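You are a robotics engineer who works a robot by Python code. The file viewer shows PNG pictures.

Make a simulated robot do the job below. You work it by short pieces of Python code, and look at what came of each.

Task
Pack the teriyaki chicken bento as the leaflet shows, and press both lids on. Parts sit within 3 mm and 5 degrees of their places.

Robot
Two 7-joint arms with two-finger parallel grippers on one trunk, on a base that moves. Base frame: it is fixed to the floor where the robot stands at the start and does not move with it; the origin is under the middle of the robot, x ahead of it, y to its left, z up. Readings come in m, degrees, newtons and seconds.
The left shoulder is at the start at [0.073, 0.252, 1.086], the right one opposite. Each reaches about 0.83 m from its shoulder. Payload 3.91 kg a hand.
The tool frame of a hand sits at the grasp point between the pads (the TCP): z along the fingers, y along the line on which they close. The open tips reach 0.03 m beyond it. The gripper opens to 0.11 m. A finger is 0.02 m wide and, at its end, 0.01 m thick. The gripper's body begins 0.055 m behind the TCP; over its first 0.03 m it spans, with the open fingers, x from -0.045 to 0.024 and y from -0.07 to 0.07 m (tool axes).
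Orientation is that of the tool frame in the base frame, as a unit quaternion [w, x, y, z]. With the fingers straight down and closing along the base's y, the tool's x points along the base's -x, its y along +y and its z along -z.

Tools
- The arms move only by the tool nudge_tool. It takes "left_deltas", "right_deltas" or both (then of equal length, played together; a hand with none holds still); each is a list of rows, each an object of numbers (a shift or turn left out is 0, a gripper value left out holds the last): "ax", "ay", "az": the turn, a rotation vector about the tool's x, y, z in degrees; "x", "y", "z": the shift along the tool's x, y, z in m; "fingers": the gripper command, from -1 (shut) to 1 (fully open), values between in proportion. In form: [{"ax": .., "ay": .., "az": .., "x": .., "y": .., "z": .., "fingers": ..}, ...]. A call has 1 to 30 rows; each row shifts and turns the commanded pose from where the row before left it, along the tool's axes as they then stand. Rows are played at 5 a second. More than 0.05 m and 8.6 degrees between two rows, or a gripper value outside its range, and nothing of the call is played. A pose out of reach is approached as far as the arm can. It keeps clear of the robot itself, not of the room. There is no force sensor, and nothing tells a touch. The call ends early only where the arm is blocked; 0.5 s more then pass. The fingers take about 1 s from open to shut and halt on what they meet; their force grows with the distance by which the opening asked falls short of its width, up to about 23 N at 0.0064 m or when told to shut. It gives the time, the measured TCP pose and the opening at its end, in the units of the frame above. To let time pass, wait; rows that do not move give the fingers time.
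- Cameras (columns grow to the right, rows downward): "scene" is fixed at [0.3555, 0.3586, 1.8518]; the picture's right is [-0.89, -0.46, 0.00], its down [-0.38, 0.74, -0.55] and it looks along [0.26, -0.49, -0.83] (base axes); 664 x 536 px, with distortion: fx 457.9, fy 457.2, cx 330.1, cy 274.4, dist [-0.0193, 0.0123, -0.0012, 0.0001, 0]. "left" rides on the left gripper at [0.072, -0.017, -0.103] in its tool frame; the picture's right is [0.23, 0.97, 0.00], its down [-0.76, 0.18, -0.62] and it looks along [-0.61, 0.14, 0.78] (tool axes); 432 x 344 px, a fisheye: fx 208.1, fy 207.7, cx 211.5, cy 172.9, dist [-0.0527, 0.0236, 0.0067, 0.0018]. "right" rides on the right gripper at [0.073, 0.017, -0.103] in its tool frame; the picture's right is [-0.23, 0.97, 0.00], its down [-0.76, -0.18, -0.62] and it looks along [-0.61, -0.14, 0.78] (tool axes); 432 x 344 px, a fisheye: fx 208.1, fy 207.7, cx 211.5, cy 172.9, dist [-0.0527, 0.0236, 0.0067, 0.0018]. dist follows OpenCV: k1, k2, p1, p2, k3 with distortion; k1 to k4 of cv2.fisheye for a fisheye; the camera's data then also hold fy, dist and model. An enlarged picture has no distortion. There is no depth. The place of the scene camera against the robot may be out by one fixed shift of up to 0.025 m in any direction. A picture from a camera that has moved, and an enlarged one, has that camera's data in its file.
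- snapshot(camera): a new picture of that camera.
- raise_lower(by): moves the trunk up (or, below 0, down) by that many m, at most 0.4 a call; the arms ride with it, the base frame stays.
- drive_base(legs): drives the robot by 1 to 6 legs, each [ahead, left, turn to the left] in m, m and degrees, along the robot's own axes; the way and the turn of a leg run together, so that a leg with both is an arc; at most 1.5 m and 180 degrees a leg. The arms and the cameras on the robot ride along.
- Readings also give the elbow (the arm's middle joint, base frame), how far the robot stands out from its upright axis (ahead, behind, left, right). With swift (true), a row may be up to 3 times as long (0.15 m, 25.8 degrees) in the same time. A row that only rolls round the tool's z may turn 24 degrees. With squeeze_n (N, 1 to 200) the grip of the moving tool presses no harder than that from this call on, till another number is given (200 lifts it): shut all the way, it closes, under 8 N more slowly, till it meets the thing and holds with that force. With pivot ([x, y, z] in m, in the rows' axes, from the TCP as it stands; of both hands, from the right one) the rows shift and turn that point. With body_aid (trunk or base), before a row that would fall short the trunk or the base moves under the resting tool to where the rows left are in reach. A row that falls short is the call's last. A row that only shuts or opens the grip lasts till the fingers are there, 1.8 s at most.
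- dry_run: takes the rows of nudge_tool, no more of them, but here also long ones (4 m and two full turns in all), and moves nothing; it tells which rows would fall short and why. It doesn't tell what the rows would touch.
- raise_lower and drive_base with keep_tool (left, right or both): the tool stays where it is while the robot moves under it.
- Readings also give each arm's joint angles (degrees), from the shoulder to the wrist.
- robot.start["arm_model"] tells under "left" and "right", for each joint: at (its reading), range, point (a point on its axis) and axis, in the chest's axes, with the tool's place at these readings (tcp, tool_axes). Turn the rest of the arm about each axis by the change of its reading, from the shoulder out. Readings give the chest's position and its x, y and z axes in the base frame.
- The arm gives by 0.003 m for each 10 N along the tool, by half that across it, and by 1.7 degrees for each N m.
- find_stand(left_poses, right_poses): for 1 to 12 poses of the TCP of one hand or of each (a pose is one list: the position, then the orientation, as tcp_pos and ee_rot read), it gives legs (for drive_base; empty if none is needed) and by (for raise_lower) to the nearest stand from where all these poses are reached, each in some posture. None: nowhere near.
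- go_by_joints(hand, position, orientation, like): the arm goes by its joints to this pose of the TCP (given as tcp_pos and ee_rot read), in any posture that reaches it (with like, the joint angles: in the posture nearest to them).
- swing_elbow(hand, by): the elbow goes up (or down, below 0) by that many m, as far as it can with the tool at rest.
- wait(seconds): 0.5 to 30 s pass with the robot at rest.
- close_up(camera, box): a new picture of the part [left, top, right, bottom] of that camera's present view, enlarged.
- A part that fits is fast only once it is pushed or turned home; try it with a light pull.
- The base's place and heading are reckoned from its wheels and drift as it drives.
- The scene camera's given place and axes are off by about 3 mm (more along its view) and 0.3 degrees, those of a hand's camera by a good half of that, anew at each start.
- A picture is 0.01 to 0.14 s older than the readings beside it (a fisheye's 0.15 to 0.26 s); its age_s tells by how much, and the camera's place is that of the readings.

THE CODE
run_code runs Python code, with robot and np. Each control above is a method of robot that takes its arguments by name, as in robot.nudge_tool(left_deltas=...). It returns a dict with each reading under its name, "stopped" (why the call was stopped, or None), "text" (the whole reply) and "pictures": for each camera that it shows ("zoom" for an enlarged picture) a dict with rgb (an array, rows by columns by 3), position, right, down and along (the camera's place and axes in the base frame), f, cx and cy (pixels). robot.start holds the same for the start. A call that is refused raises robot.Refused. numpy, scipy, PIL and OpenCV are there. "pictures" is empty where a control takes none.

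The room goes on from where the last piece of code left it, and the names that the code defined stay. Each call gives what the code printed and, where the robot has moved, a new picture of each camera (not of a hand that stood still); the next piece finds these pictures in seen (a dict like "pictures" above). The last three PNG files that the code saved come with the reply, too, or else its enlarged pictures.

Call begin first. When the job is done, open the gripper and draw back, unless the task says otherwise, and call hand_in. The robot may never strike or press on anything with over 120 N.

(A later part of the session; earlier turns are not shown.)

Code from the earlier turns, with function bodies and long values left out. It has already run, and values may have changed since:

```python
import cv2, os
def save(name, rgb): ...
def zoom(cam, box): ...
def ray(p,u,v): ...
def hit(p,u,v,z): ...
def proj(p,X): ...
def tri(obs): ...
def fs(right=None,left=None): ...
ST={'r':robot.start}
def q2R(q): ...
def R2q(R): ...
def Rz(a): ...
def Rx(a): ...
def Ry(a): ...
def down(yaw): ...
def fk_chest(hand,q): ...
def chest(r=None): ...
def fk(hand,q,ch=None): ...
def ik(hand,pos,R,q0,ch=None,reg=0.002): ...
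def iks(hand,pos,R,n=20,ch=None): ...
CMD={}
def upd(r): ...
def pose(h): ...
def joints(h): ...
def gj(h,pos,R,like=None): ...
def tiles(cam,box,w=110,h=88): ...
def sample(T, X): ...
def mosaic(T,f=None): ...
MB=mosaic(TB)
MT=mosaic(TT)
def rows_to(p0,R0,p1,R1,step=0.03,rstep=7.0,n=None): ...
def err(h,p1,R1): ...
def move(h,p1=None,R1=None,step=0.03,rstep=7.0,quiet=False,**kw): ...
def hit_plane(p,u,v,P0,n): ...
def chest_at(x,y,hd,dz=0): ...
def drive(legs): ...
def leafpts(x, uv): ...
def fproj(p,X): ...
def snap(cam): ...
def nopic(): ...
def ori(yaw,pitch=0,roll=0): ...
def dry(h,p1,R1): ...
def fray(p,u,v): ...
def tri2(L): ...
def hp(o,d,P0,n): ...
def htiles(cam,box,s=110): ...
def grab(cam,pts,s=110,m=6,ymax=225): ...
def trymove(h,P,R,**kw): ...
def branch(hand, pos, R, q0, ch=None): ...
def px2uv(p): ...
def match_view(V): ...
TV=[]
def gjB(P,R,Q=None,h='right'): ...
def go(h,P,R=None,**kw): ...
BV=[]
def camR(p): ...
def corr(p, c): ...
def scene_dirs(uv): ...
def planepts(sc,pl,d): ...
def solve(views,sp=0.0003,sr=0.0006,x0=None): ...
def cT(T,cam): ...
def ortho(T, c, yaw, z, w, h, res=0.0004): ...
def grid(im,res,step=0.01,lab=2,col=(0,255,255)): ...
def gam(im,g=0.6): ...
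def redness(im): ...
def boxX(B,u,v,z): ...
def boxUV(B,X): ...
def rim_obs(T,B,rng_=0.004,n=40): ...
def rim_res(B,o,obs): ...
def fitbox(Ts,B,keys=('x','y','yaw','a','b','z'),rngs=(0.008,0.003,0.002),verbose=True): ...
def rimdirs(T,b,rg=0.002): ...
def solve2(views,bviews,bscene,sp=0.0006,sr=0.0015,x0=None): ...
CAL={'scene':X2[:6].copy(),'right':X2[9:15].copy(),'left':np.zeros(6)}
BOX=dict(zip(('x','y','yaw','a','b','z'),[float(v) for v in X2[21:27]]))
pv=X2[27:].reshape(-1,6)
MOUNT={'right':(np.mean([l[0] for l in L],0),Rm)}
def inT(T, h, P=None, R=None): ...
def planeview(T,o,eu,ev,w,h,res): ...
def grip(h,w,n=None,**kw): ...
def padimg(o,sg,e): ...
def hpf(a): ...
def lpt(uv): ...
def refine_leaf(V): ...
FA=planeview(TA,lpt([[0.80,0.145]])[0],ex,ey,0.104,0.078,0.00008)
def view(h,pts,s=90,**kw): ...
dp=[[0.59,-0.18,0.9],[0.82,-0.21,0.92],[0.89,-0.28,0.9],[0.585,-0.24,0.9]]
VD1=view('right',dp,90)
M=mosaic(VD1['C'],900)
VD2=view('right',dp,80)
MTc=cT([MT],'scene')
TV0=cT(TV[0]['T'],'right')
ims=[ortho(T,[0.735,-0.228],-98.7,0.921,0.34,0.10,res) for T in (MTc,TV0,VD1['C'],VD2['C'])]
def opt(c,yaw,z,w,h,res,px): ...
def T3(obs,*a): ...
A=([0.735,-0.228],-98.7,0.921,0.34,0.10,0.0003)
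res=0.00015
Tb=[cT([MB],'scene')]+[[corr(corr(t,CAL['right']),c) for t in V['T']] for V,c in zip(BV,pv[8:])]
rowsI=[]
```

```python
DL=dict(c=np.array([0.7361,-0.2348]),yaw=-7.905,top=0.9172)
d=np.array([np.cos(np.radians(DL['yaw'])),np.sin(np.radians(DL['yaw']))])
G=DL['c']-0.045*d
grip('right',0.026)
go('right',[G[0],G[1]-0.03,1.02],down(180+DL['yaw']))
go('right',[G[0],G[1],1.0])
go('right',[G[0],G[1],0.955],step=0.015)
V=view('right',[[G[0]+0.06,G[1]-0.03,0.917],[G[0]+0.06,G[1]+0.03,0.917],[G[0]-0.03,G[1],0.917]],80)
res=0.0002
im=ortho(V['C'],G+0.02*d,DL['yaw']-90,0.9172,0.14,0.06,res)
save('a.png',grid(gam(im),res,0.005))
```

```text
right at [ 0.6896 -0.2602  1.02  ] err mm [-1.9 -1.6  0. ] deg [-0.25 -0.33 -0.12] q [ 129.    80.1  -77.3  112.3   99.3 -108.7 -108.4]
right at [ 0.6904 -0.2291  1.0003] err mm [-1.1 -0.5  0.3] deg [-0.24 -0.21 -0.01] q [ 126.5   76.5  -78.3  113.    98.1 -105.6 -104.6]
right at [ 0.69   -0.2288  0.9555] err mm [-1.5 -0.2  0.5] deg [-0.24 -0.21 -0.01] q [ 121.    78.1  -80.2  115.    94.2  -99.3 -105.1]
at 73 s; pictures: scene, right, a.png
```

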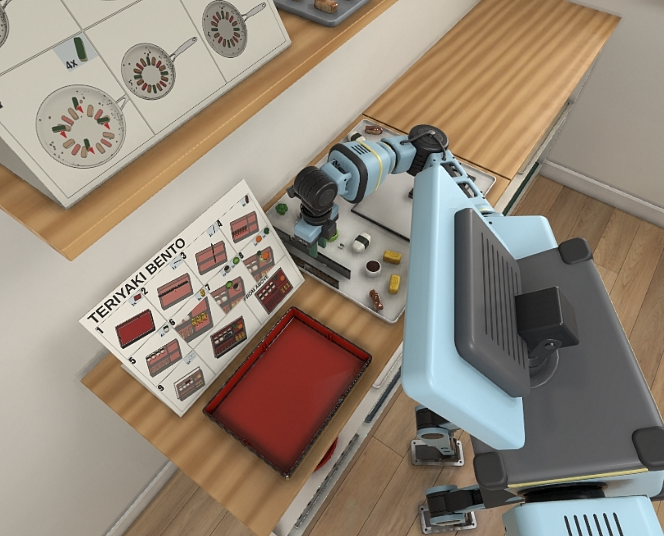

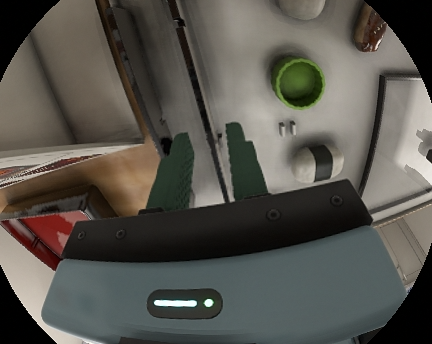

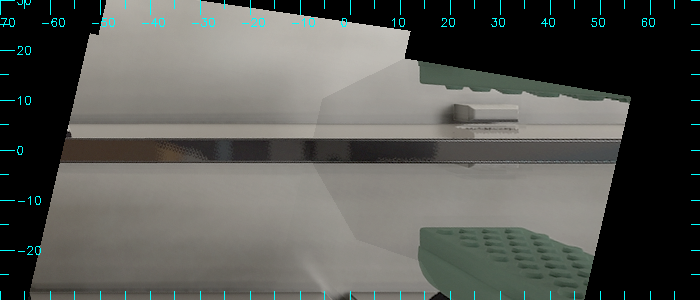

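```python
go('right',[G[0],G[1],0.931],step=0.008)
print(grip('right',0.012)); print(grip('right',0.0,2,squeeze_n=200))
go('right',[G[0],G[1],0.945],step=0.005)
go('right',[G[0],G[1],1.0],step=0.015)
print(ST['r']['right_opening'])
```

```text
right at [ 0.6894 -0.2289  0.9311] err mm [-2.1 -0.3  0.1] deg [-0.24 -0.21 -0.01] q [ 118.2   78.6  -81.2  115.6   92.1  -96.1 -105.2]
0.0117
0.0042
right at [ 0.6895 -0.2291  0.9468] err mm [-2.  -0.5  1.8] deg [-0.24 -0.21 -0.01] q [ 120.1   78.3  -81.7  115.3   93.2  -97.4 -105.2]
right at [ 0.6913 -0.2295  1.0006] err mm [-0.2 -0.9  0.6] deg [-0.24 -0.21 -0.01] q [ 124.5   76.5  -76.9  112.9   97.6 -105.5 -104.8]
0.0042
at 78 s; pictures: scene, right
```

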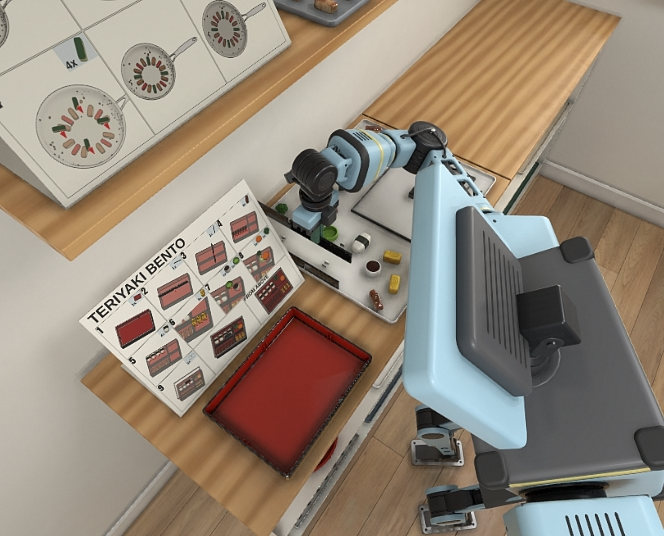

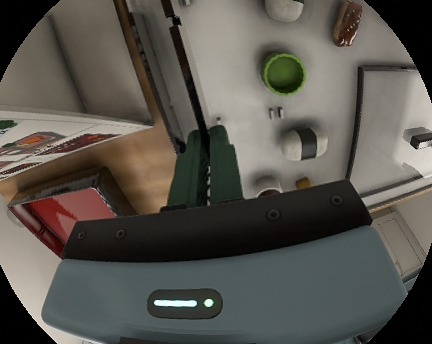

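```python
go('right',[0.66,-0.24,1.0])
go('right',[0.64,-0.20,1.0],down(BOX['yaw']+90),rstep=6)
Pt=boxX(BOX,-0.045,0,0.99)
go('right',Pt)
TS=cT(tiles('scene',[215,305,365,465]),'scene')
M=mosaic(TS,2000); save('a.png',gam(M['rgb'],0.7))
```

```text
right at [ 0.6587 -0.2402  1.0014] err mm [-1.3 -0.2  1.4] deg [-0.24 -0.21 -0.12] q [ 124.2   80.8  -75.5  120.    99.7 -105.5 -101.7]
right at [ 0.6397 -0.1983  1.0031] err mm [-0.3  1.7  3.1] deg [-0.16  0.01 -0.23] q [ 122.8   75.2  -75.2  122.9  100.3 -104.5   -3.4]
right at [0.5867 0.1435 0.9893] err mm [ 0.6  1.4 -0.7] deg [-0.08  0.09 -0.23] q [ 126.4   15.9  -81.8   86.5   95.  -100.3   19. ]
at 85 s; pictures: scene, right, a.png
```

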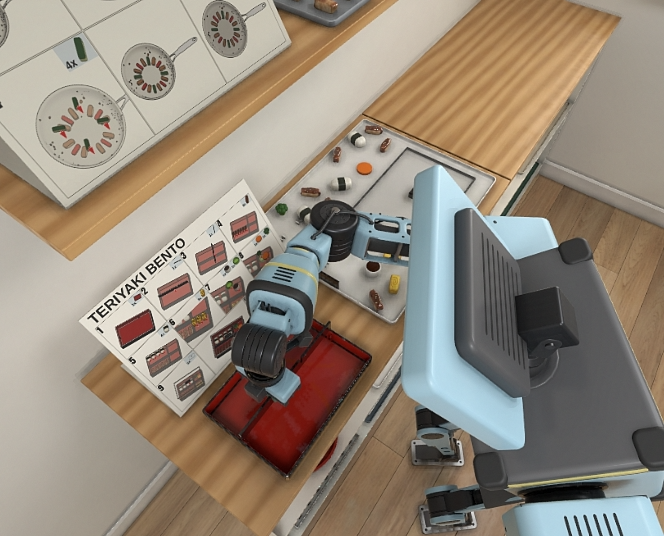

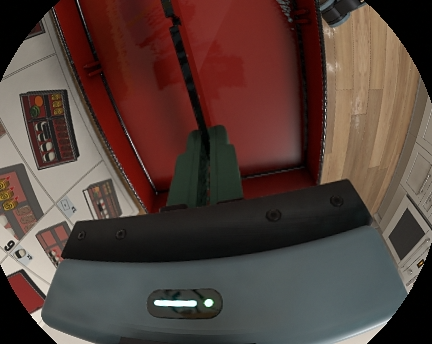

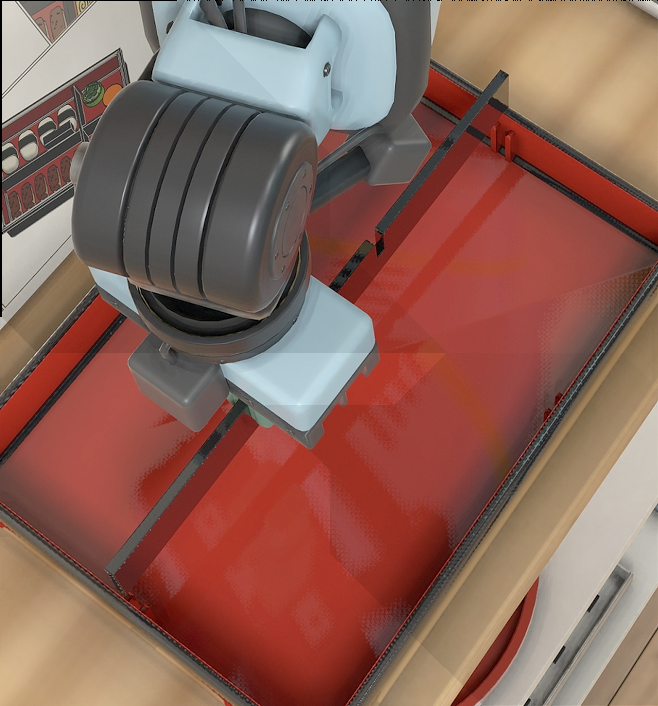

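```python
def szoom(X,w=110):
    p=corr(robot.start['pictures']['scene'],CAL['scene']); q=fproj(p,np.asarray(X)); h=w*536/664
    return [corr(zoom('scene',[q[0]-w/2,q[1]-h/2,q[0]+w/2,q[1]+h/2]),CAL['scene'])]
def cross(im,res,pts,col=(0,255,0)):
    H,W=im.shape[:2]
    for (u,v) in pts:
        x=(W-1)/2+u/res; y=(H-1)/2-v/res; cv2.drawMarker(im,(int(round(x)),int(round(y))),col,cv2.MARKER_CROSS,9,1)
    return im
def ends(ztop,pts,marks,res=0.0001,w=0.036):
    ims=[]
    for (u,v),mk in zip(pts,marks):
        T=szoom(boxX(BOX,u,v,ztop)); im=gam(ortho(T,boxX(BOX,u,v,0),BOX['yaw'],ztop,w,w,res),0.6)
        ims.append(cross(grid(im,res,0.002,2),res,mk))
    return np.hstack(ims)
go('right',boxX(BOX,-0.045,0,0.977),step=0.01)
mk=[(0,0.0024),(0,-0.0024)]
save('a.png',ends(0.977-0.0138,[(-0.144,0),(0.0405,0),(0.144,0)],[mk,[(0,0)],mk]))
```

```text
right at [0.5859 0.1438 0.9775] err mm [-0.2  1.7  0.5] deg [-0.08  0.09 -0.23] q [125.2  16.2 -82.2  87.2  93.9 -99.3  19.1]
at 86 s; pictures: scene, right, a.png
```

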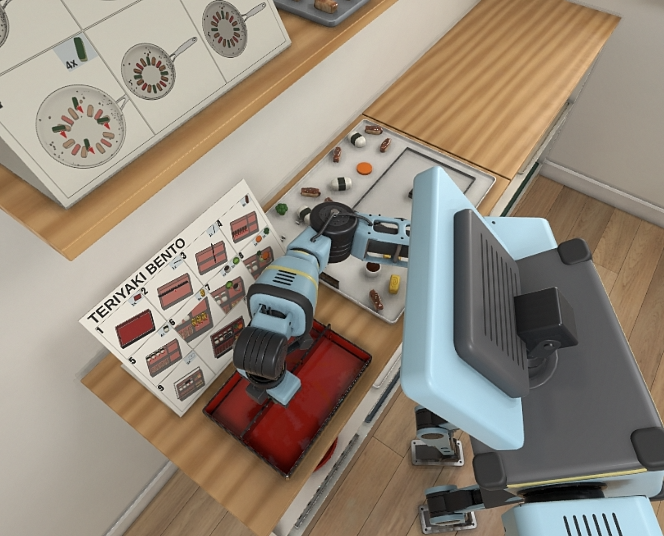

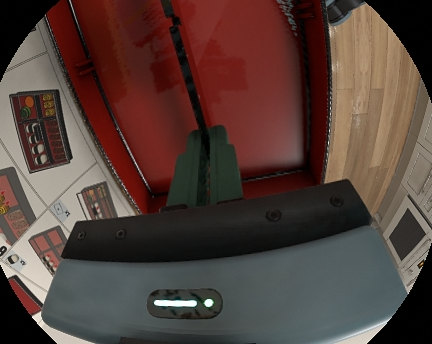

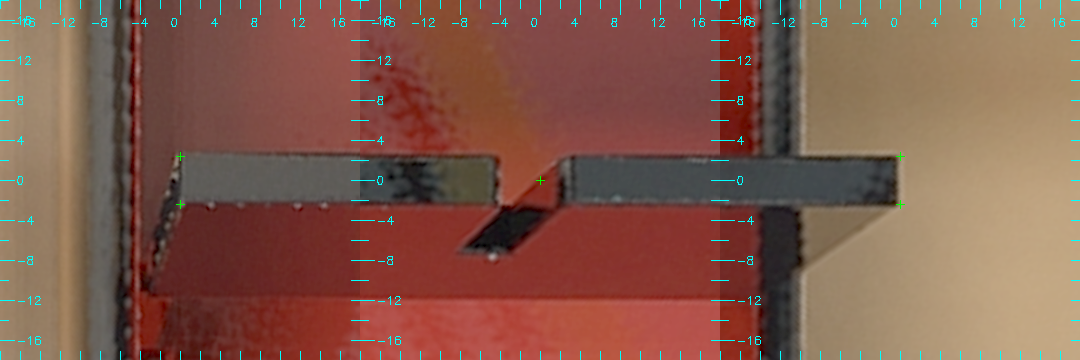

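```python
go('right',boxX(BOX,-0.045,0,0.9625),step=0.004)
a=ends(0.9625-0.0138,[(-0.144,0),(0.0405,0),(0.144,0)],[mk,[(0,0)],mk])
go('right',boxX(BOX,-0.045,0,0.953),step=0.002)
b=ends(0.953-0.0138,[(-0.144,0),(0.0405,0),(0.144,0)],[mk,[(0,0)],mk])
save('a.png',np.vstack([a,b]))
```

```text
right at [0.5866 0.1422 0.9628] err mm [0.5 0.1 0.3] deg [ 0.01  0.16 -0.23] q [123.8  16.5 -82.8  87.8  92.8 -98.3  19.2]
right at [0.5873 0.1424 0.9536] err mm [1.2 0.3 0.6] deg [-0.08  0.09 -0.23] q [122.9  16.5 -83.2  88.2  92.  -97.6  19.3]
at 89 s; pictures: scene, right, a.png
```

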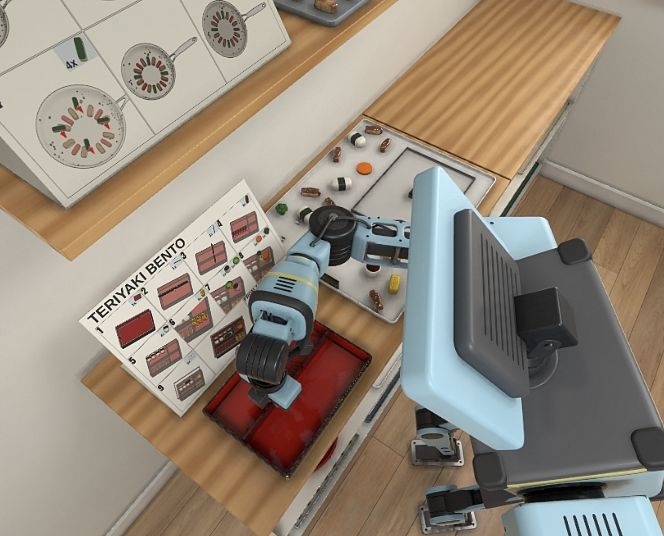

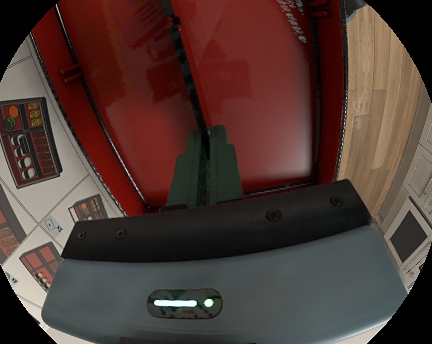

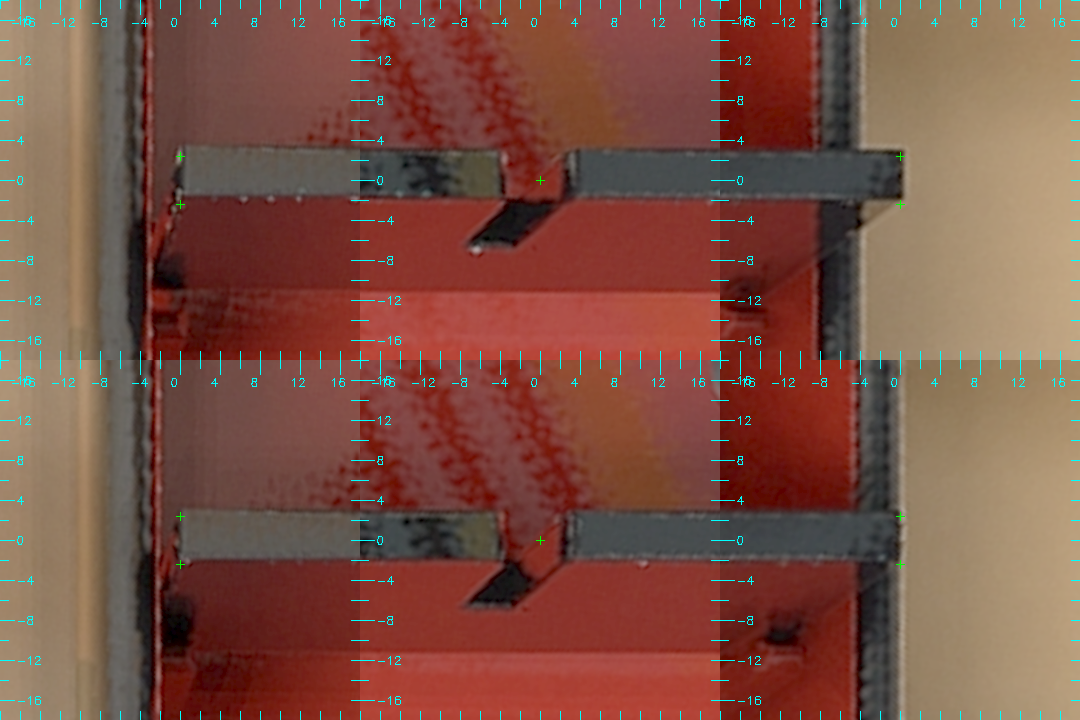

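```python
ims=[]
for z in (0.936,0.932,0.9295):
    go('right',boxX(BOX,-0.045,-0.0002,z),step=0.003)
    ims.append(ends(z-0.0138,[(-0.144,0),(0.0405,0),(0.144,0)],[mk,[(0,0)],mk],w=0.028))
save('a.png',np.vstack(ims))
```

```text
right at [0.5874 0.1424 0.9368] err mm [1.5 0.3 0.8] deg [-0.08  0.09 -0.23] q [121.3  16.7 -83.9  88.6  90.5 -96.4  19.4]
right at [0.5862 0.1411 0.9349] err mm [ 0.3 -1.   2.9] deg [-0.16  0.01 -0.23] q [121.1  16.6 -84.   88.5  90.3 -96.3  19.3]
right at [0.5861 0.1411 0.9348] err mm [ 0.2 -1.   5.3] deg [-0.16  0.01 -0.23] q [121.   16.7 -84.   88.5  90.2 -96.3  19.3]
at 91 s; pictures: scene, right, a.png
```

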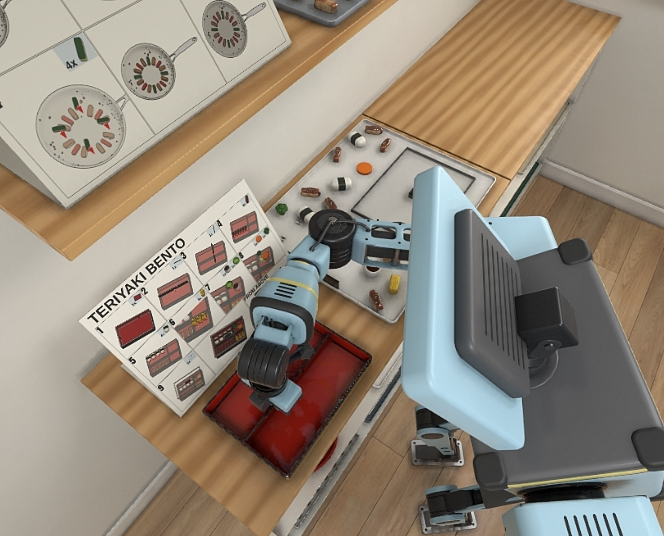

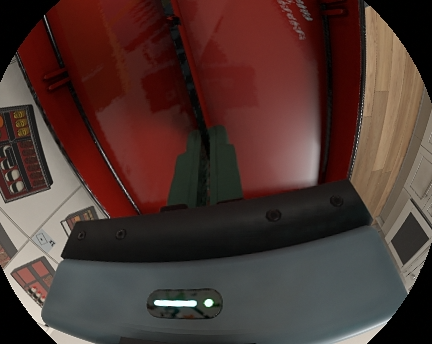

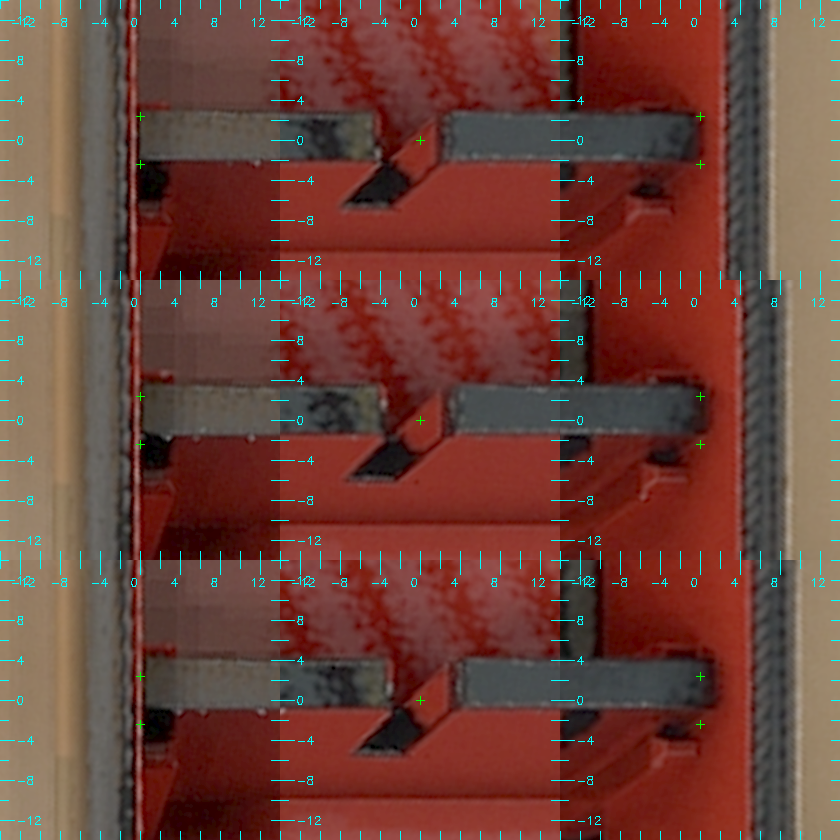

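```python
go('right',boxX(BOX,-0.045,0,0.934),step=0.003)
grip('right',0.02,1)
go('right',boxX(BOX,-0.045,0,0.99),step=0.015)
grip('right',0.11)
go('right',boxX(BOX,0.04,-0.03,1.0),down(BOX['yaw']+20))
V=view('right',[boxX(BOX,u,v,0.9) for u in (-0.146,0.146) for v in (-0.1,0.1)],90)
b=fitbox([V['C']],BOX,('x','y','yaw','z'),(0.004,0.002)); print(b)
R_=Rz(BOX['yaw'])
im=planeview(V['C'],boxX(BOX,0,-0.0024,0.905),-R_[:,1],[0,0,1],0.31,0.07,0.00025)
TS=cT(tiles('scene',[215,305,365,465]),'scene')
im2=planeview(TS,boxX(BOX,0,-0.0024,0.905),-R_[:,1],[0,0,1],0.31,0.07,0.00025)
save('a.png',np.vstack([grid(gam(im),0.00025,0.005,4),grid(gam(im2),0.00025,0.005,4)]))
```

```text
right at [0.5862 0.141  0.9354] err mm [ 0.1 -1.1  1.4] deg [-0.08  0.09 -0.23] q [121.1  16.7 -83.9  88.6  90.3 -96.4  19.3]
right at [0.5867 0.1435 0.9916] err mm [0.6 1.4 1.6] deg [-0.08  0.09 -0.23] q [ 127.4   15.8  -81.6   86.2   95.6 -100.6   18.7]
right at [0.546  0.0616 1.0002] err mm [ 0.9 -0.2  0.2] deg [-0.11 -0.01 -0.3 ] q [131.4  28.2 -82.4 108.5 102.5 -98.9  99.4]
[(26, 0.02, 0.04), (3, 0.04, 0.05), (31, 0.0, 0.03)]
{'x': 0.5792910885032733, 'y': 0.09730843732258262, 'yaw': -7.496035300236391, 'a': 0.14560192088130786, 'b': 0.10571952320980953, 'z': 0.92413788217799}
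at 99 s; pictures: scene, right, a.png
```

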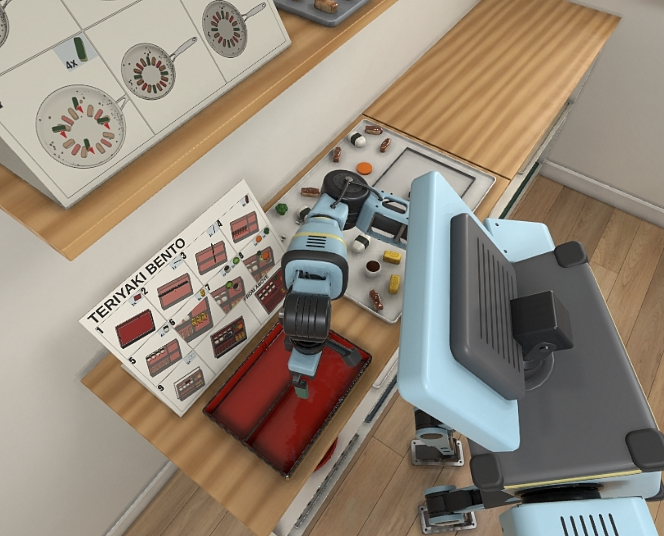

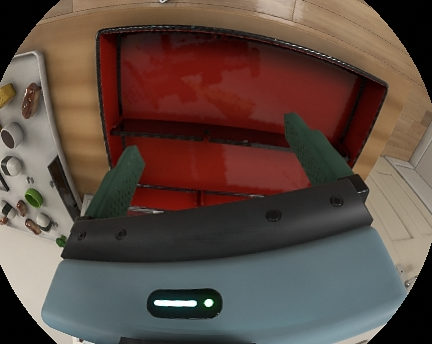

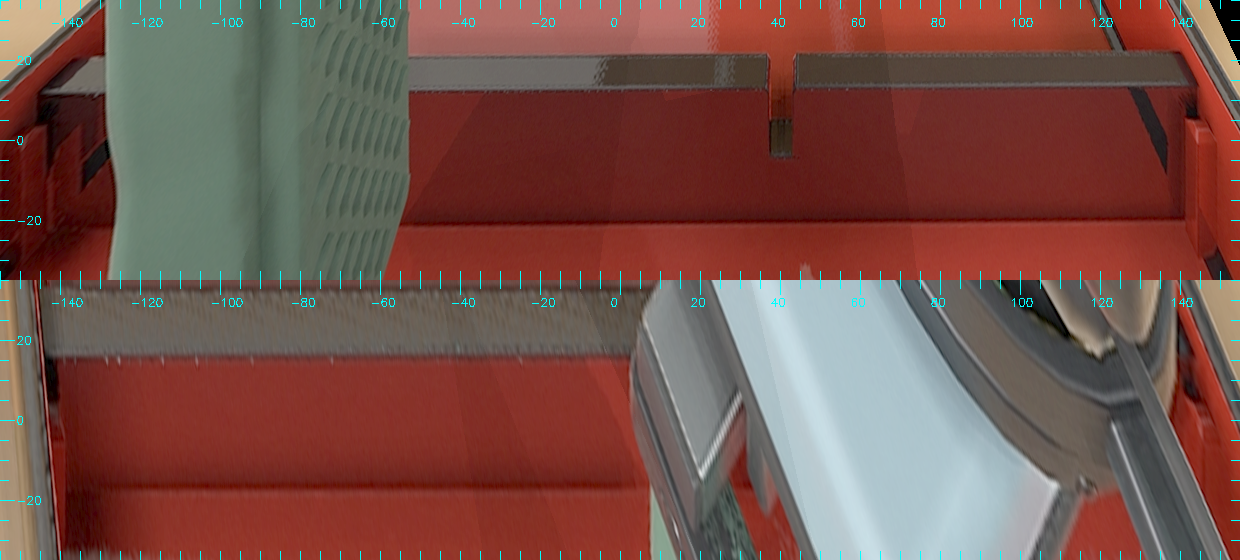

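```python
rowsI=[]; res=0.0001
for z in (0.885,0.888):
    c=boxX(BOX,0.140,0.100,0.0); rowsI.append(np.hstack([grid(gam(ortho(T,c,BOX['yaw'],z,0.026,0.026,res),0.55),res,0.002) for T in Tb]))
c=boxX(BOX,0.141,0.0,0.0); rowsI.append(np.hstack([grid(gam(ortho(T,c,BOX['yaw'],0.885,0.026,0.026,res),0.55),res,0.002) for T in Tb]))
save('a.png',np.vstack(rowsI))
for T in Tb: print(boxUV(BOX,T[0]['position']))
```

```text
[-0.226  -0.2601  1.8389]
[-0.0002 -0.0786  1.1606]
[ 0.0892 -0.0155  1.1412]
[ 0.0103 -0.047   1.1507]
at 99 s; pictures: a.png
```

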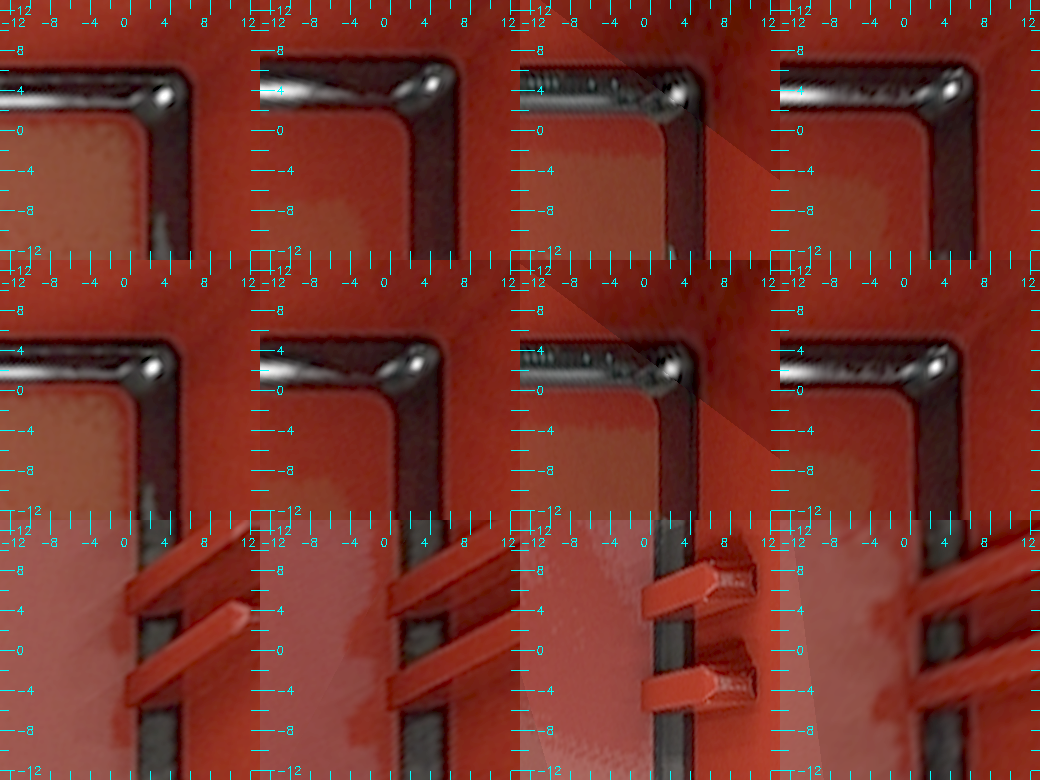

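```python
ZF=0.8872
DS=dict(c=np.array([0.7077,-0.1882]),yaw=-7.67,top=0.9173)
d=np.array([np.cos(np.radians(DS['yaw'])),np.sin(np.radians(DS['yaw']))])
G=DS['c']-0.04*d
grip('right',0.024)
go('right',[0.60,-0.10,1.0],down(DS['yaw']))
go('right',[G[0],G[1],0.99])
go('right',[G[0],G[1],0.956],step=0.015)
V=view('right',[[G[0]-0.08,G[1]-0.03,0.917],[G[0]-0.08,G[1]+0.03,0.917],[G[0]+0.03,G[1],0.917]],80)
res=0.0002
im=ortho(V['C'],G-0.02*d,DS['yaw']-90,0.9172,0.14,0.05,res)
save('a.png',cross(grid(gam(im),res,0.005),res,[(0.0442,0.0024),(0.0442,-0.0024),(-0.03,0.0024),(-0.03,-0.0024)]))
```

```text
right at [ 0.6008 -0.0997  1.0016] err mm [0.8 0.3 1.6] deg [ 0.23 -0.02  0.22] q [ 132.2   58.2  -81.7  123.   104.8 -101.3  103.8]
right at [ 0.6691 -0.1842  0.9905] err mm [ 1.  -1.3  0.5] deg [0.12 0.11 0.22] q [ 128.1   71.6  -81.3  116.6   99.4 -102.8   83.4]
right at [ 0.668  -0.1835  0.9575] err mm [-0.1 -0.6  1.5] deg [ 0.11 -0.01  0.22] q [124.1  72.5 -82.7 118.2  95.9 -98.7  83.4]
at 104 s; pictures: scene, right, a.png
```

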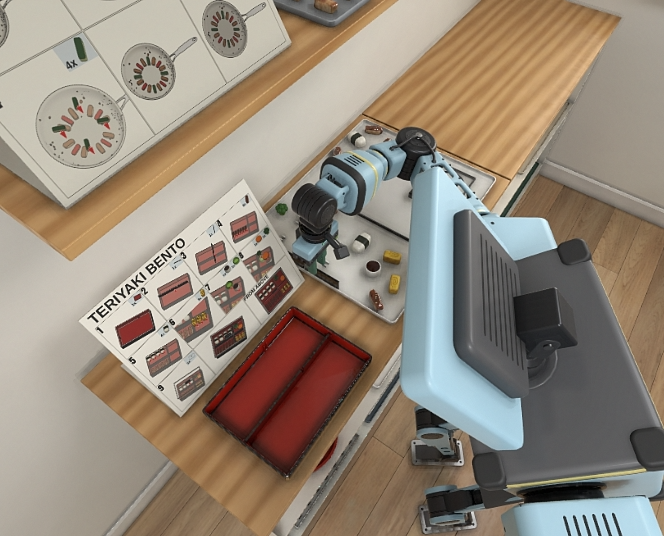

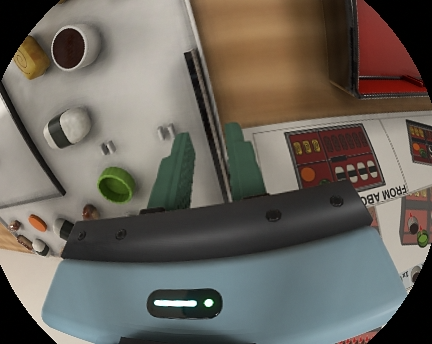

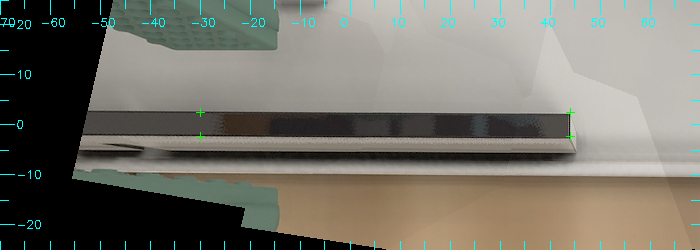

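```python
go('right',[G[0],G[1],0.932],step=0.008)
print(grip('right',0.012)); print(grip('right',0.0,2))
go('right',[G[0],G[1],0.945],step=0.005)
go('right',[G[0]-0.01,G[1],0.99],step=0.015)
go('right',[0.55,-0.16,0.995])
go('right',boxX(BOX,0.0403,-0.04,0.99),down(BOX['yaw']))
go('right',boxX(BOX,0.0403,-0.04,0.978),step=0.01)
print(ST['r']['right_opening'])
dz=0.932-0.9172
mk2=[(0.0024,0),(-0.0024,0)]
a=ends(0.978-dz,[(0.0403,-0.104),(0.0403,0.104)],[mk2,mk2])
V=view('right',[boxX(BOX,u,v,0.93) for u in (0.02,0.06) for v in (-0.115,-0.09)],72)
b=cross(grid(gam(ortho(V['C'],boxX(BOX,0.0403,-0.104,0),BOX['yaw'],0.912,0.036,0.036,0.0001)),0.0001,0.002),0.0001,[(0.0046,0),(-0.0046,0)])
save('a.png',np.hstack([a,b]))
```

```text
right at [ 0.6689 -0.1837  0.9339] err mm [ 0.8 -0.8  1.9] deg [ 0.11 -0.01  0.22] q [124.2  73.  -86.9 118.8  94.  -95.   83.2]
0.0125
0.0039
right at [ 0.6672 -0.1833  0.9466] err mm [-0.9 -0.4  1.6] deg [ 0.11 -0.01 -0.35] q [125.2  72.8 -85.8 118.6  95.2 -96.7  83.8]
right at [ 0.659  -0.1827  0.9931] err mm [0.9 0.2 3.1] deg [ 0.11 -0.01 -0.35] q [ 129.1   71.7  -81.6  118.5  100.3 -102.9   85.7]
right at [ 0.5506 -0.1587  0.9979] err mm [0.6 1.3 2.9] deg [ 0.11 -0.01 -0.35] q [ 128.6   69.8  -77.8  137.7  106.9 -101.1  107.5]
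right at [0.5343 0.0635 0.9918] err mm [-0.8  0.7  1.8] deg [ 0.    0.   -0.39] q [127.4  27.6 -82.3 110.6  99.8 -98.  121.7]
right at [0.5364 0.0642 0.9802] err mm [1.3 1.4 2.2] deg [ 0.11 -0.01 -0.39] q [126.2  27.9 -82.9 111.   98.4 -97.1 121.6]
0.0039
at 113 s; pictures: scene, right, a.png
```

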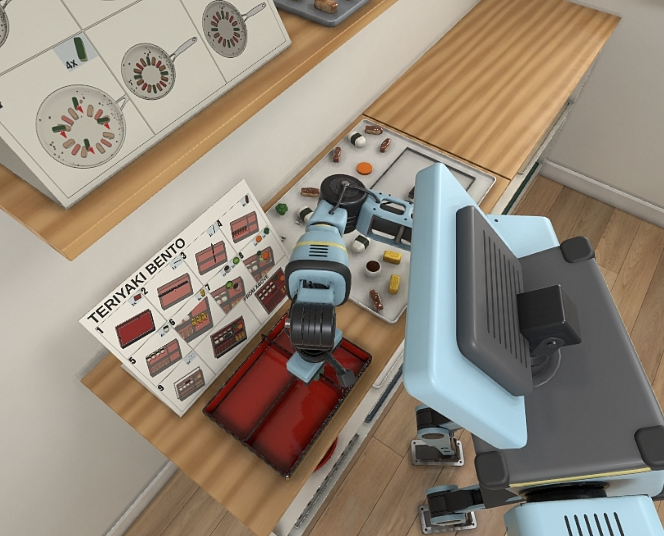

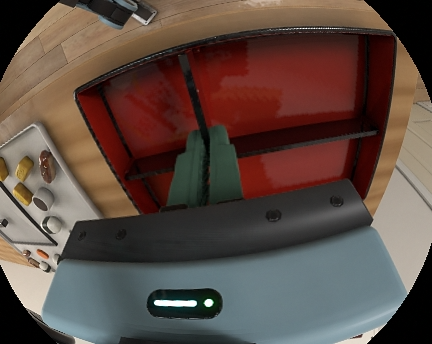

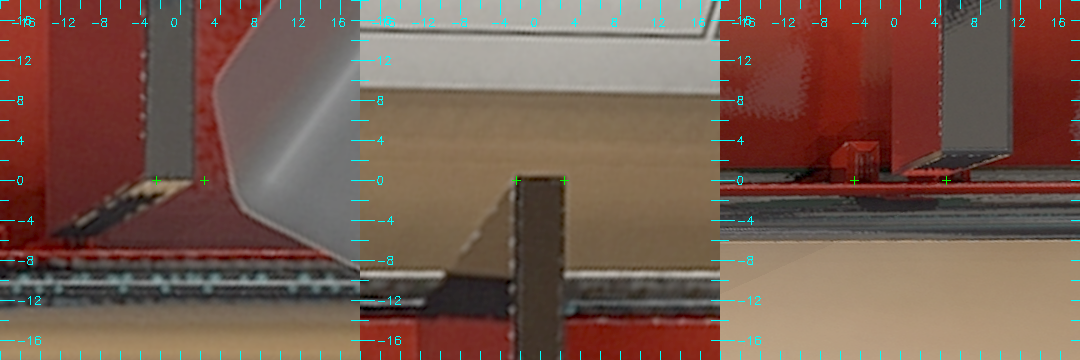

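```python
go('right',boxX(BOX,0.0409,-0.04,0.978),down(BOX['yaw']+0.22))
def chk(z):
    dz=0.932-0.9172
    a=ends(z-dz,[(0.0403,-0.104),(0.0403,0.104)],[mk2,mk2],w=0.03)
    V=view('right',[boxX(BOX,u,v,0.93) for u in (0.02,0.06) for v in (-0.115,-0.09)],72)
    b=cross(grid(gam(ortho(V['C'],boxX(BOX,0.0403,-0.104,0),BOX['yaw'],0.912,0.03,0.03,0.0001)),0.0001,0.002),0.0001,[(0.0046,0),(-0.0046,0)])
    return np.hstack([a,b])
go('right',boxX(BOX,0.0409,-0.04,0.9705),step=0.004)
save('a.png',chk(0.9705))
```

```text
right at [0.5362 0.0635 0.9802] err mm [1.2 1.2 2.2] deg [ 0.24  0.1  -0.15] q [126.2  28.1 -82.9 111.1  98.4 -97.2 121.1]
right at [0.5353 0.0636 0.972 ] err mm [0.3 1.3 1.5] deg [ 0.24  0.1  -0.15] q [125.3  28.2 -83.4 111.5  97.5 -96.6 121.2]
at 115 s; pictures: scene, right, a.png
```

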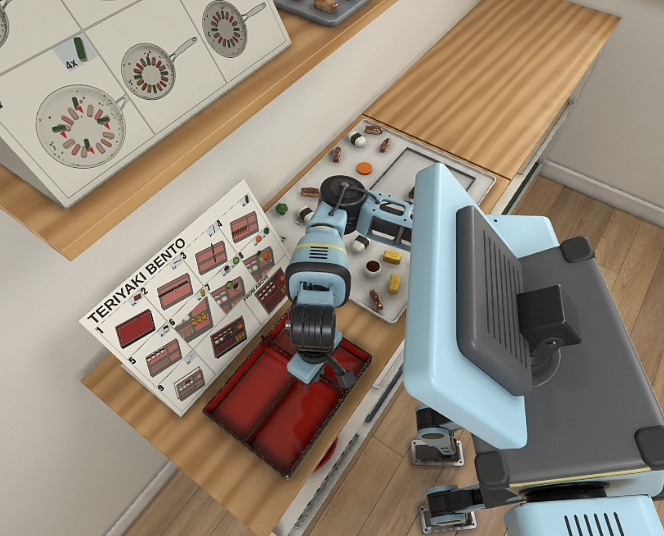

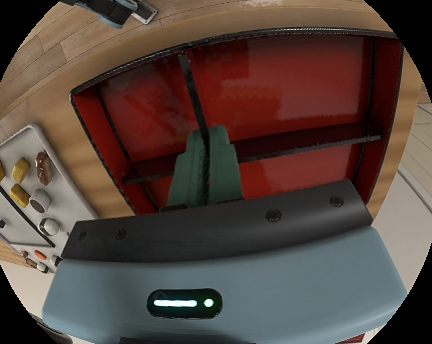

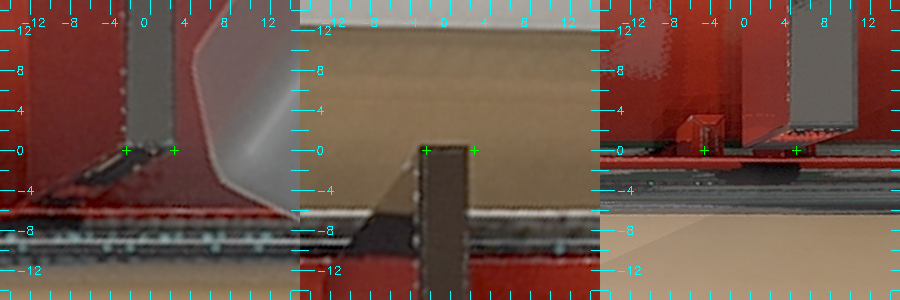

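```python
for z in (0.964,0.957,0.950):
    go('right',boxX(BOX,0.0409,-0.0403,z),down(BOX['yaw']+0.12),step=0.002)
    if pose('right')[0][2]-z>0.004: print('early stop'); break
save('a.png',chk(z))
```

```text
right at [0.5366 0.0631 0.9663] err mm [1.9 0.8 2.3] deg [ 0.24  0.1  -0.05] q [124.8  28.1 -83.8 111.6  96.8 -96.2 121.2]
right at [0.5356 0.0638 0.9584] err mm [0.9 1.5 1.4] deg [ 0.24  0.1  -0.05] q [124.   28.2 -84.2 111.8  95.9 -95.7 121.3]
right at [0.5351 0.0637 0.9519] err mm [0.4 1.4 1.9] deg [ 0.24  0.1  -0.05] q [123.4  28.3 -84.6 112.1  95.1 -95.2 121.3]
at 119 s; pictures: scene, right, a.png
```

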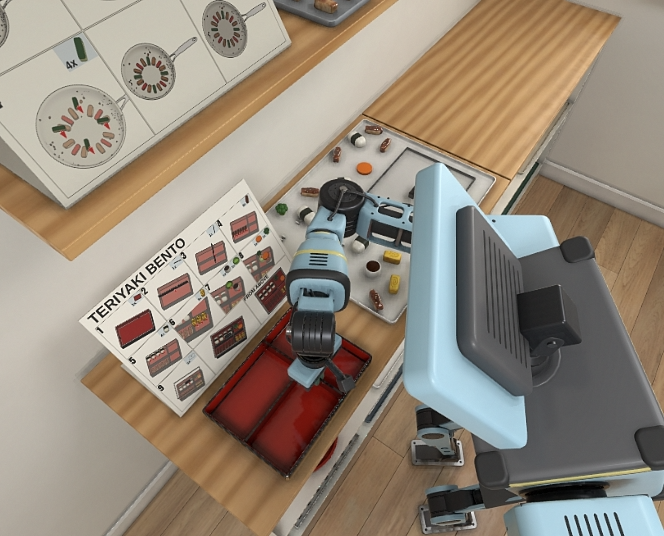

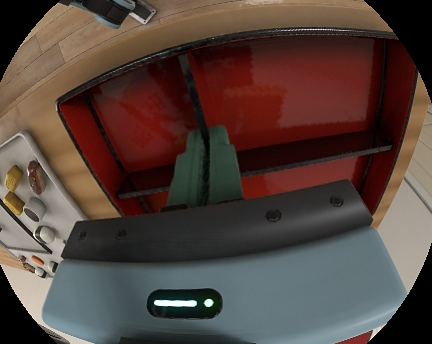

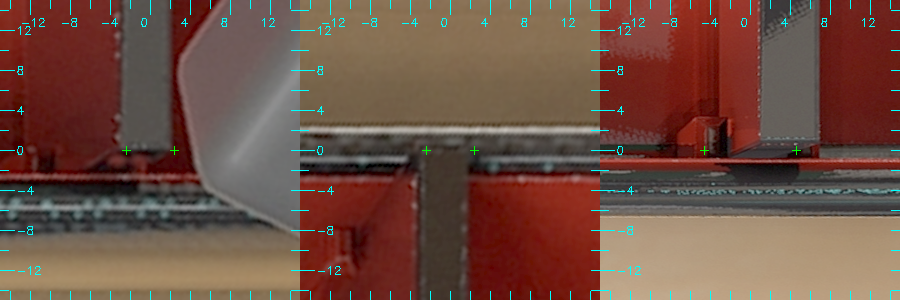

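```python
for z in (0.942,0.937,0.934,0.9315):
    go('right',boxX(BOX,0.0409,-0.0403,z),step=0.002)
    if pose('right')[0][2]-z>0.0055: print('stop'); break
go('right',boxX(BOX,0.0409,-0.0403,0.935),step=0.003)
grip('right',0.02,1)
go('right',boxX(BOX,0.0409,-0.0403,0.99),step=0.015)
grip('right',0.11)
go('right',boxX(BOX,0.03,-0.03,1.0),down(BOX['yaw']+45))
V=view('right',[boxX(BOX,u,v,0.9) for u in (-0.146,0.146) for v in (-0.1,0.1)],90)
b=fitbox([V['C']],BOX,('x','y','yaw','z'),(0.004,0.002)); print(b)
def tobox(T,b):
    # move the cameras so that the fitted box b falls on BOX
    R=Rz(BOX['yaw']-b['yaw']); o=np.array([b['x'],b['y'],b['z']]); O=np.array([BOX['x'],BOX['y'],BOX['z']]); out=[]
    for z in T:
        q=dict(z); q['position']=R@(z['position']-o)+O
        for k in ('right','down','along'): q[k]=R@z[k]
        out.append(q)
    return out
C=tobox(V['C'],b)
im=planeview(C,boxX(BOX,0.0427,0,0.905),R_[:,0],[0,0,1],0.23,0.07,0.00025)
im2=ortho(C,boxX(BOX,0.0403,0,0),BOX['yaw'],0.921,0.23,0.07,0.00025)
save('a.png',np.vstack([grid(gam(im),0.00025,0.005,4),grid(gam(im2),0.00025,0.005,4)]))
```

```text
right at [0.5356 0.0635 0.9442] err mm [0.9 1.2 2.2] deg [ 0.23 -0.02 -0.05] q [122.6  28.3 -85.1 112.3  94.1 -94.7 121.4]
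right at [0.5363 0.0636 0.9399] err mm [1.6 1.3 2.9] deg [ 0.24  0.1  -0.05] q [122.   28.4 -85.5 112.4  93.4 -94.3 121.3]
right at [0.536  0.0636 0.9369] err mm [1.3 1.3 2.9] deg [ 0.23 -0.02 -0.05] q [121.8  28.4 -85.6 112.5  93.2 -94.1 121.4]
right at [0.5358 0.0634 0.9368] err mm [1.1 1.1 5.3] deg [ 0.23 -0.02 -0.05] q [121.8  28.5 -85.5 112.6  93.  -94.  121.5]
right at [0.5358 0.0635 0.9369] err mm [1.1 1.2 1.9] deg [ 0.11 -0.12  0.07] q [121.8  28.4 -85.5 112.5  93.1 -94.2 121.4]
right at [0.5344 0.0637 0.9922] err mm [-0.3  1.4  2.2] deg [ 0.11 -0.12  0.07] q [126.4  27.7 -81.1 110.6  99.1 -98.9 121.3]
right at [0.5484 0.0733 1.0003] err mm [2.  1.6 0.3] deg [ 0.04  0.25 -0.02] q [ 125.5   26.2  -78.6  106.5   98.6 -101.6   73.9]
[(37, 0.01, 0.1), (2, -0.0, 0.01), (28, -0.0, 0.08)]
{'x': 0.5797301850404459, 'y': 0.09700928338491903, 'yaw': -7.68814013858647, 'a': 0.14560192088130786, 'b': 0.10571952320980953, 'z': 0.9250104296323606}
at 128 s; pictures: scene, right, a.png
```

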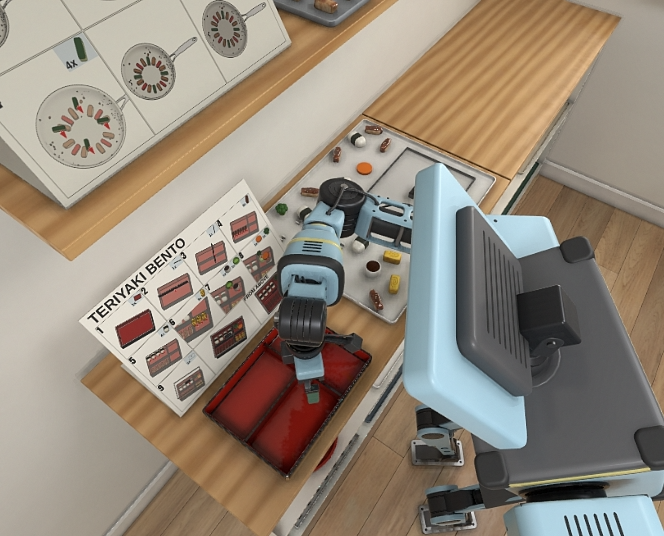

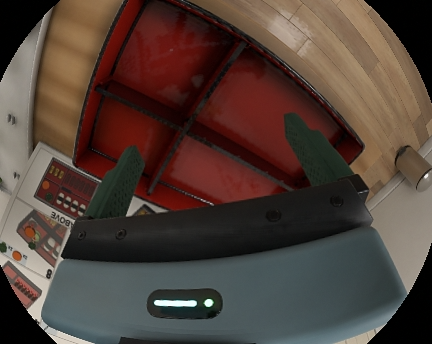

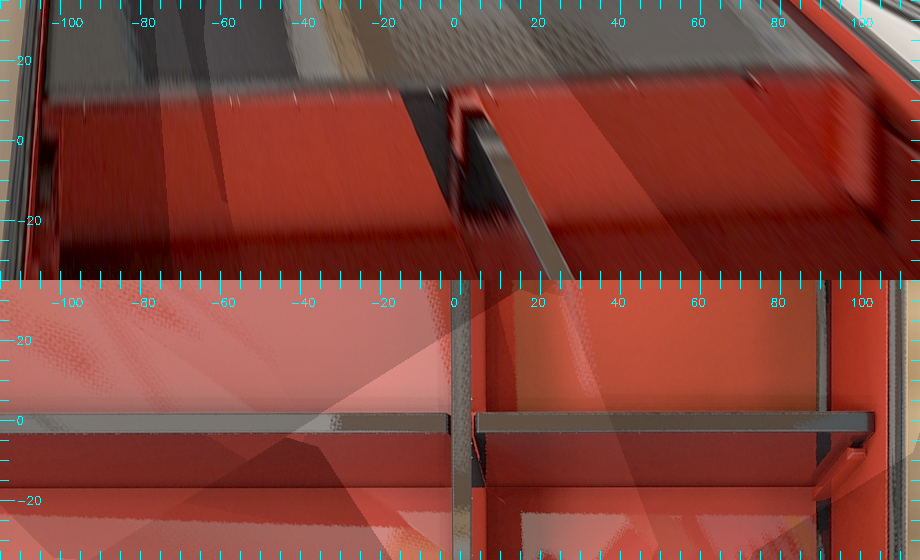

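```python
ZT_=0.884
mt=MTc[0]
IT={}
for k,(u,v,z) in dict(c1=(697,130,.902),c2=(768,222,.902),c3=(477,280,.902),c4=(318,505,.902),c5=(440,588,.902),c6=(712,1158,.902),r1=(596,194,.898),r2=(501,464,.898),r3=(295,651,.898),r4=(622,820,.898),olid=(642,365,.893),broc=(143,608,.905),gcup=(430,750,.90),sauce=(693,958,.912),e1=(812,888,.908),e2=(968,943,.908),e3=(824,1053,.908),handle=(954,486,.915)).items():
    IT[k]=hit(mt,u,v,z); print(k,IT[k])
# leaflet picture -> box mm
g=cv2.cvtColor(FA,cv2.COLOR_RGB2GRAY).astype(float)
def edgefit(pts): 
    pts=np.array(pts); return np.polyfit(pts[:,0],pts[:,1],1)
def firstdark(prof):
    t=(prof[:8].mean()+prof.min())/2; j=np.argmax(prof<t); return j-1+(prof[j-1]-t)/(prof[j-1]-prof[j])
top=edgefit([(x,35+firstdark(g[35:70,x-3:x+4].mean(1))) for x in range(100,1200,20)])
bot=edgefit([(x,935-firstdark(g[935:900:-1,x-3:x+4].mean(1))) for x in range(100,1200,20)])
lef=edgefit([(y,45+firstdark(g[y-3:y+4,45:80].mean(0))) for y in range(90,890,20)])
rig=edgefit([(y,1250-firstdark(g[y-3:y+4,1250:1215:-1].mean(0))) for y in range(90,890,20)])
def isect(hh,vv):
    y=(hh[0]*vv[1]+hh[1])/(1-hh[0]*vv[0]); return [vv[0]*y+vv[1],y]
cs=np.array([isect(top,lef),isect(top,rig),isect(bot,rig),isect(bot,lef)]); print(cs)
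Wd=np.linalg.norm(cs[1]-cs[0]); Hd=np.linalg.norm(cs[3]-cs[0]); print(Wd/3.756,Hd/3.756)
s5=5/3.756
dst=np.array([[-Wd/2,-Hd/2],[Wd/2,-Hd/2],[Wd/2,Hd/2],[-Wd/2,Hd/2]])*s5+[800,600]-np.array([1.8,2.3])*s5
FA5=cv2.warpPerspective(FA,cv2.getPerspectiveTransform(np.float32(cs),np.float32(dst)),(1601,1201),flags=cv2.INTER_CUBIC)  # 5 px/mm, centre at (800,600)
def topview(h,X,yaw,zc=1.085,back=0.02,r=0.036,s=78):
    R=down(yaw); t,_=MOUNT[h]; cam=np.array([X[0],X[1],zc])-back*Rz(yaw)[:,0]
    go(h,cam-R@t,R)
    return view(h,[X+np.array([a,b,0]) for a in (-r,r) for b in (-r,r)],s,m=0)
go('right',[0.62,-0.15,1.0],down(20))
go('right',[0.72,-0.34,0.99],down(20))
TP={}
TP['c5']=topview('right',IT['c5'],0)
TP['c4']=topview('right',IT['c4'],90)
ims=[grid(gam(ortho(TP[k]['C'],IT[k],0,0.902,0.08,0.08,0.0002),0.7),0.0002) for k in ('c5','c4')]
ims.append(grid(gam(FA5[600+272-200:600+272+200,800-340-200:800-340+200],0.5),0.0002))
save('a.png',np.hstack(ims))
```

```text
c1 [ 0.768  -0.7377  0.902 ]
c2 [ 0.7073 -0.6903  0.902 ]
c3 [ 0.8176 -0.5852  0.902 ]
c4 [ 0.8143 -0.4164  0.902 ]
c5 [ 0.7406 -0.397   0.902 ]
c6 [ 0.5083 -0.1812  0.902 ]
r1 [ 0.7948 -0.6737  0.898 ]
r2 [ 0.7526 -0.4825  0.898 ]
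r3 [ 0.7825 -0.337   0.898 ]
r4 [ 0.6122 -0.3186  0.898 ]
olid [ 0.7238 -0.5778  0.893 ]
broc [ 0.8522 -0.3225  0.905 ]
gcup [ 0.7021 -0.3132  0.9   ]
sauce [ 0.5524 -0.2581  0.912 ]
e1 [ 0.524  -0.3158  0.908 ]
e2 [ 0.4561 -0.3197  0.908 ]
e3 [ 0.4876 -0.2429  0.908 ]
handle [ 0.5546 -0.5509  0.915 ]
[[  66.8152   56.937 ]
 [1224.2625   55.3743]
 [1225.0822  912.5131]
 [  68.1159  914.2472]]
308.1598439104283 228.25112395839085
right at [ 0.6206 -0.1477  1.0021] err mm [0.6 2.3 2.1] deg [-0.09 -0.13  0.04] q [ 126.8   67.   -77.9  123.9  102.2 -103.3   68.3]
right at [ 0.7186 -0.3387  0.9915] err mm [-1.4  1.3  1.5] deg [-0.09 -0.13  0.04] q [ 120.8   88.8  -75.4  105.9   94.2 -104.5   27.3]
right at [ 0.7912 -0.4143  0.9854] err mm [-0.4  0.9  0.7] deg [ 0.    0.34 -0.46] q [ 120.1   85.   -73.4   82.6   88.1 -106.1   27.4]
right at [ 0.8333 -0.3649  0.9859] err mm [0.8 0.5 1.2] deg [-0.16  0.16 -0.16] q [ 118.9   74.3  -71.7   73.9   84.7 -106.1  -61.4]
at 137 s; pictures: scene, right, a.png
```

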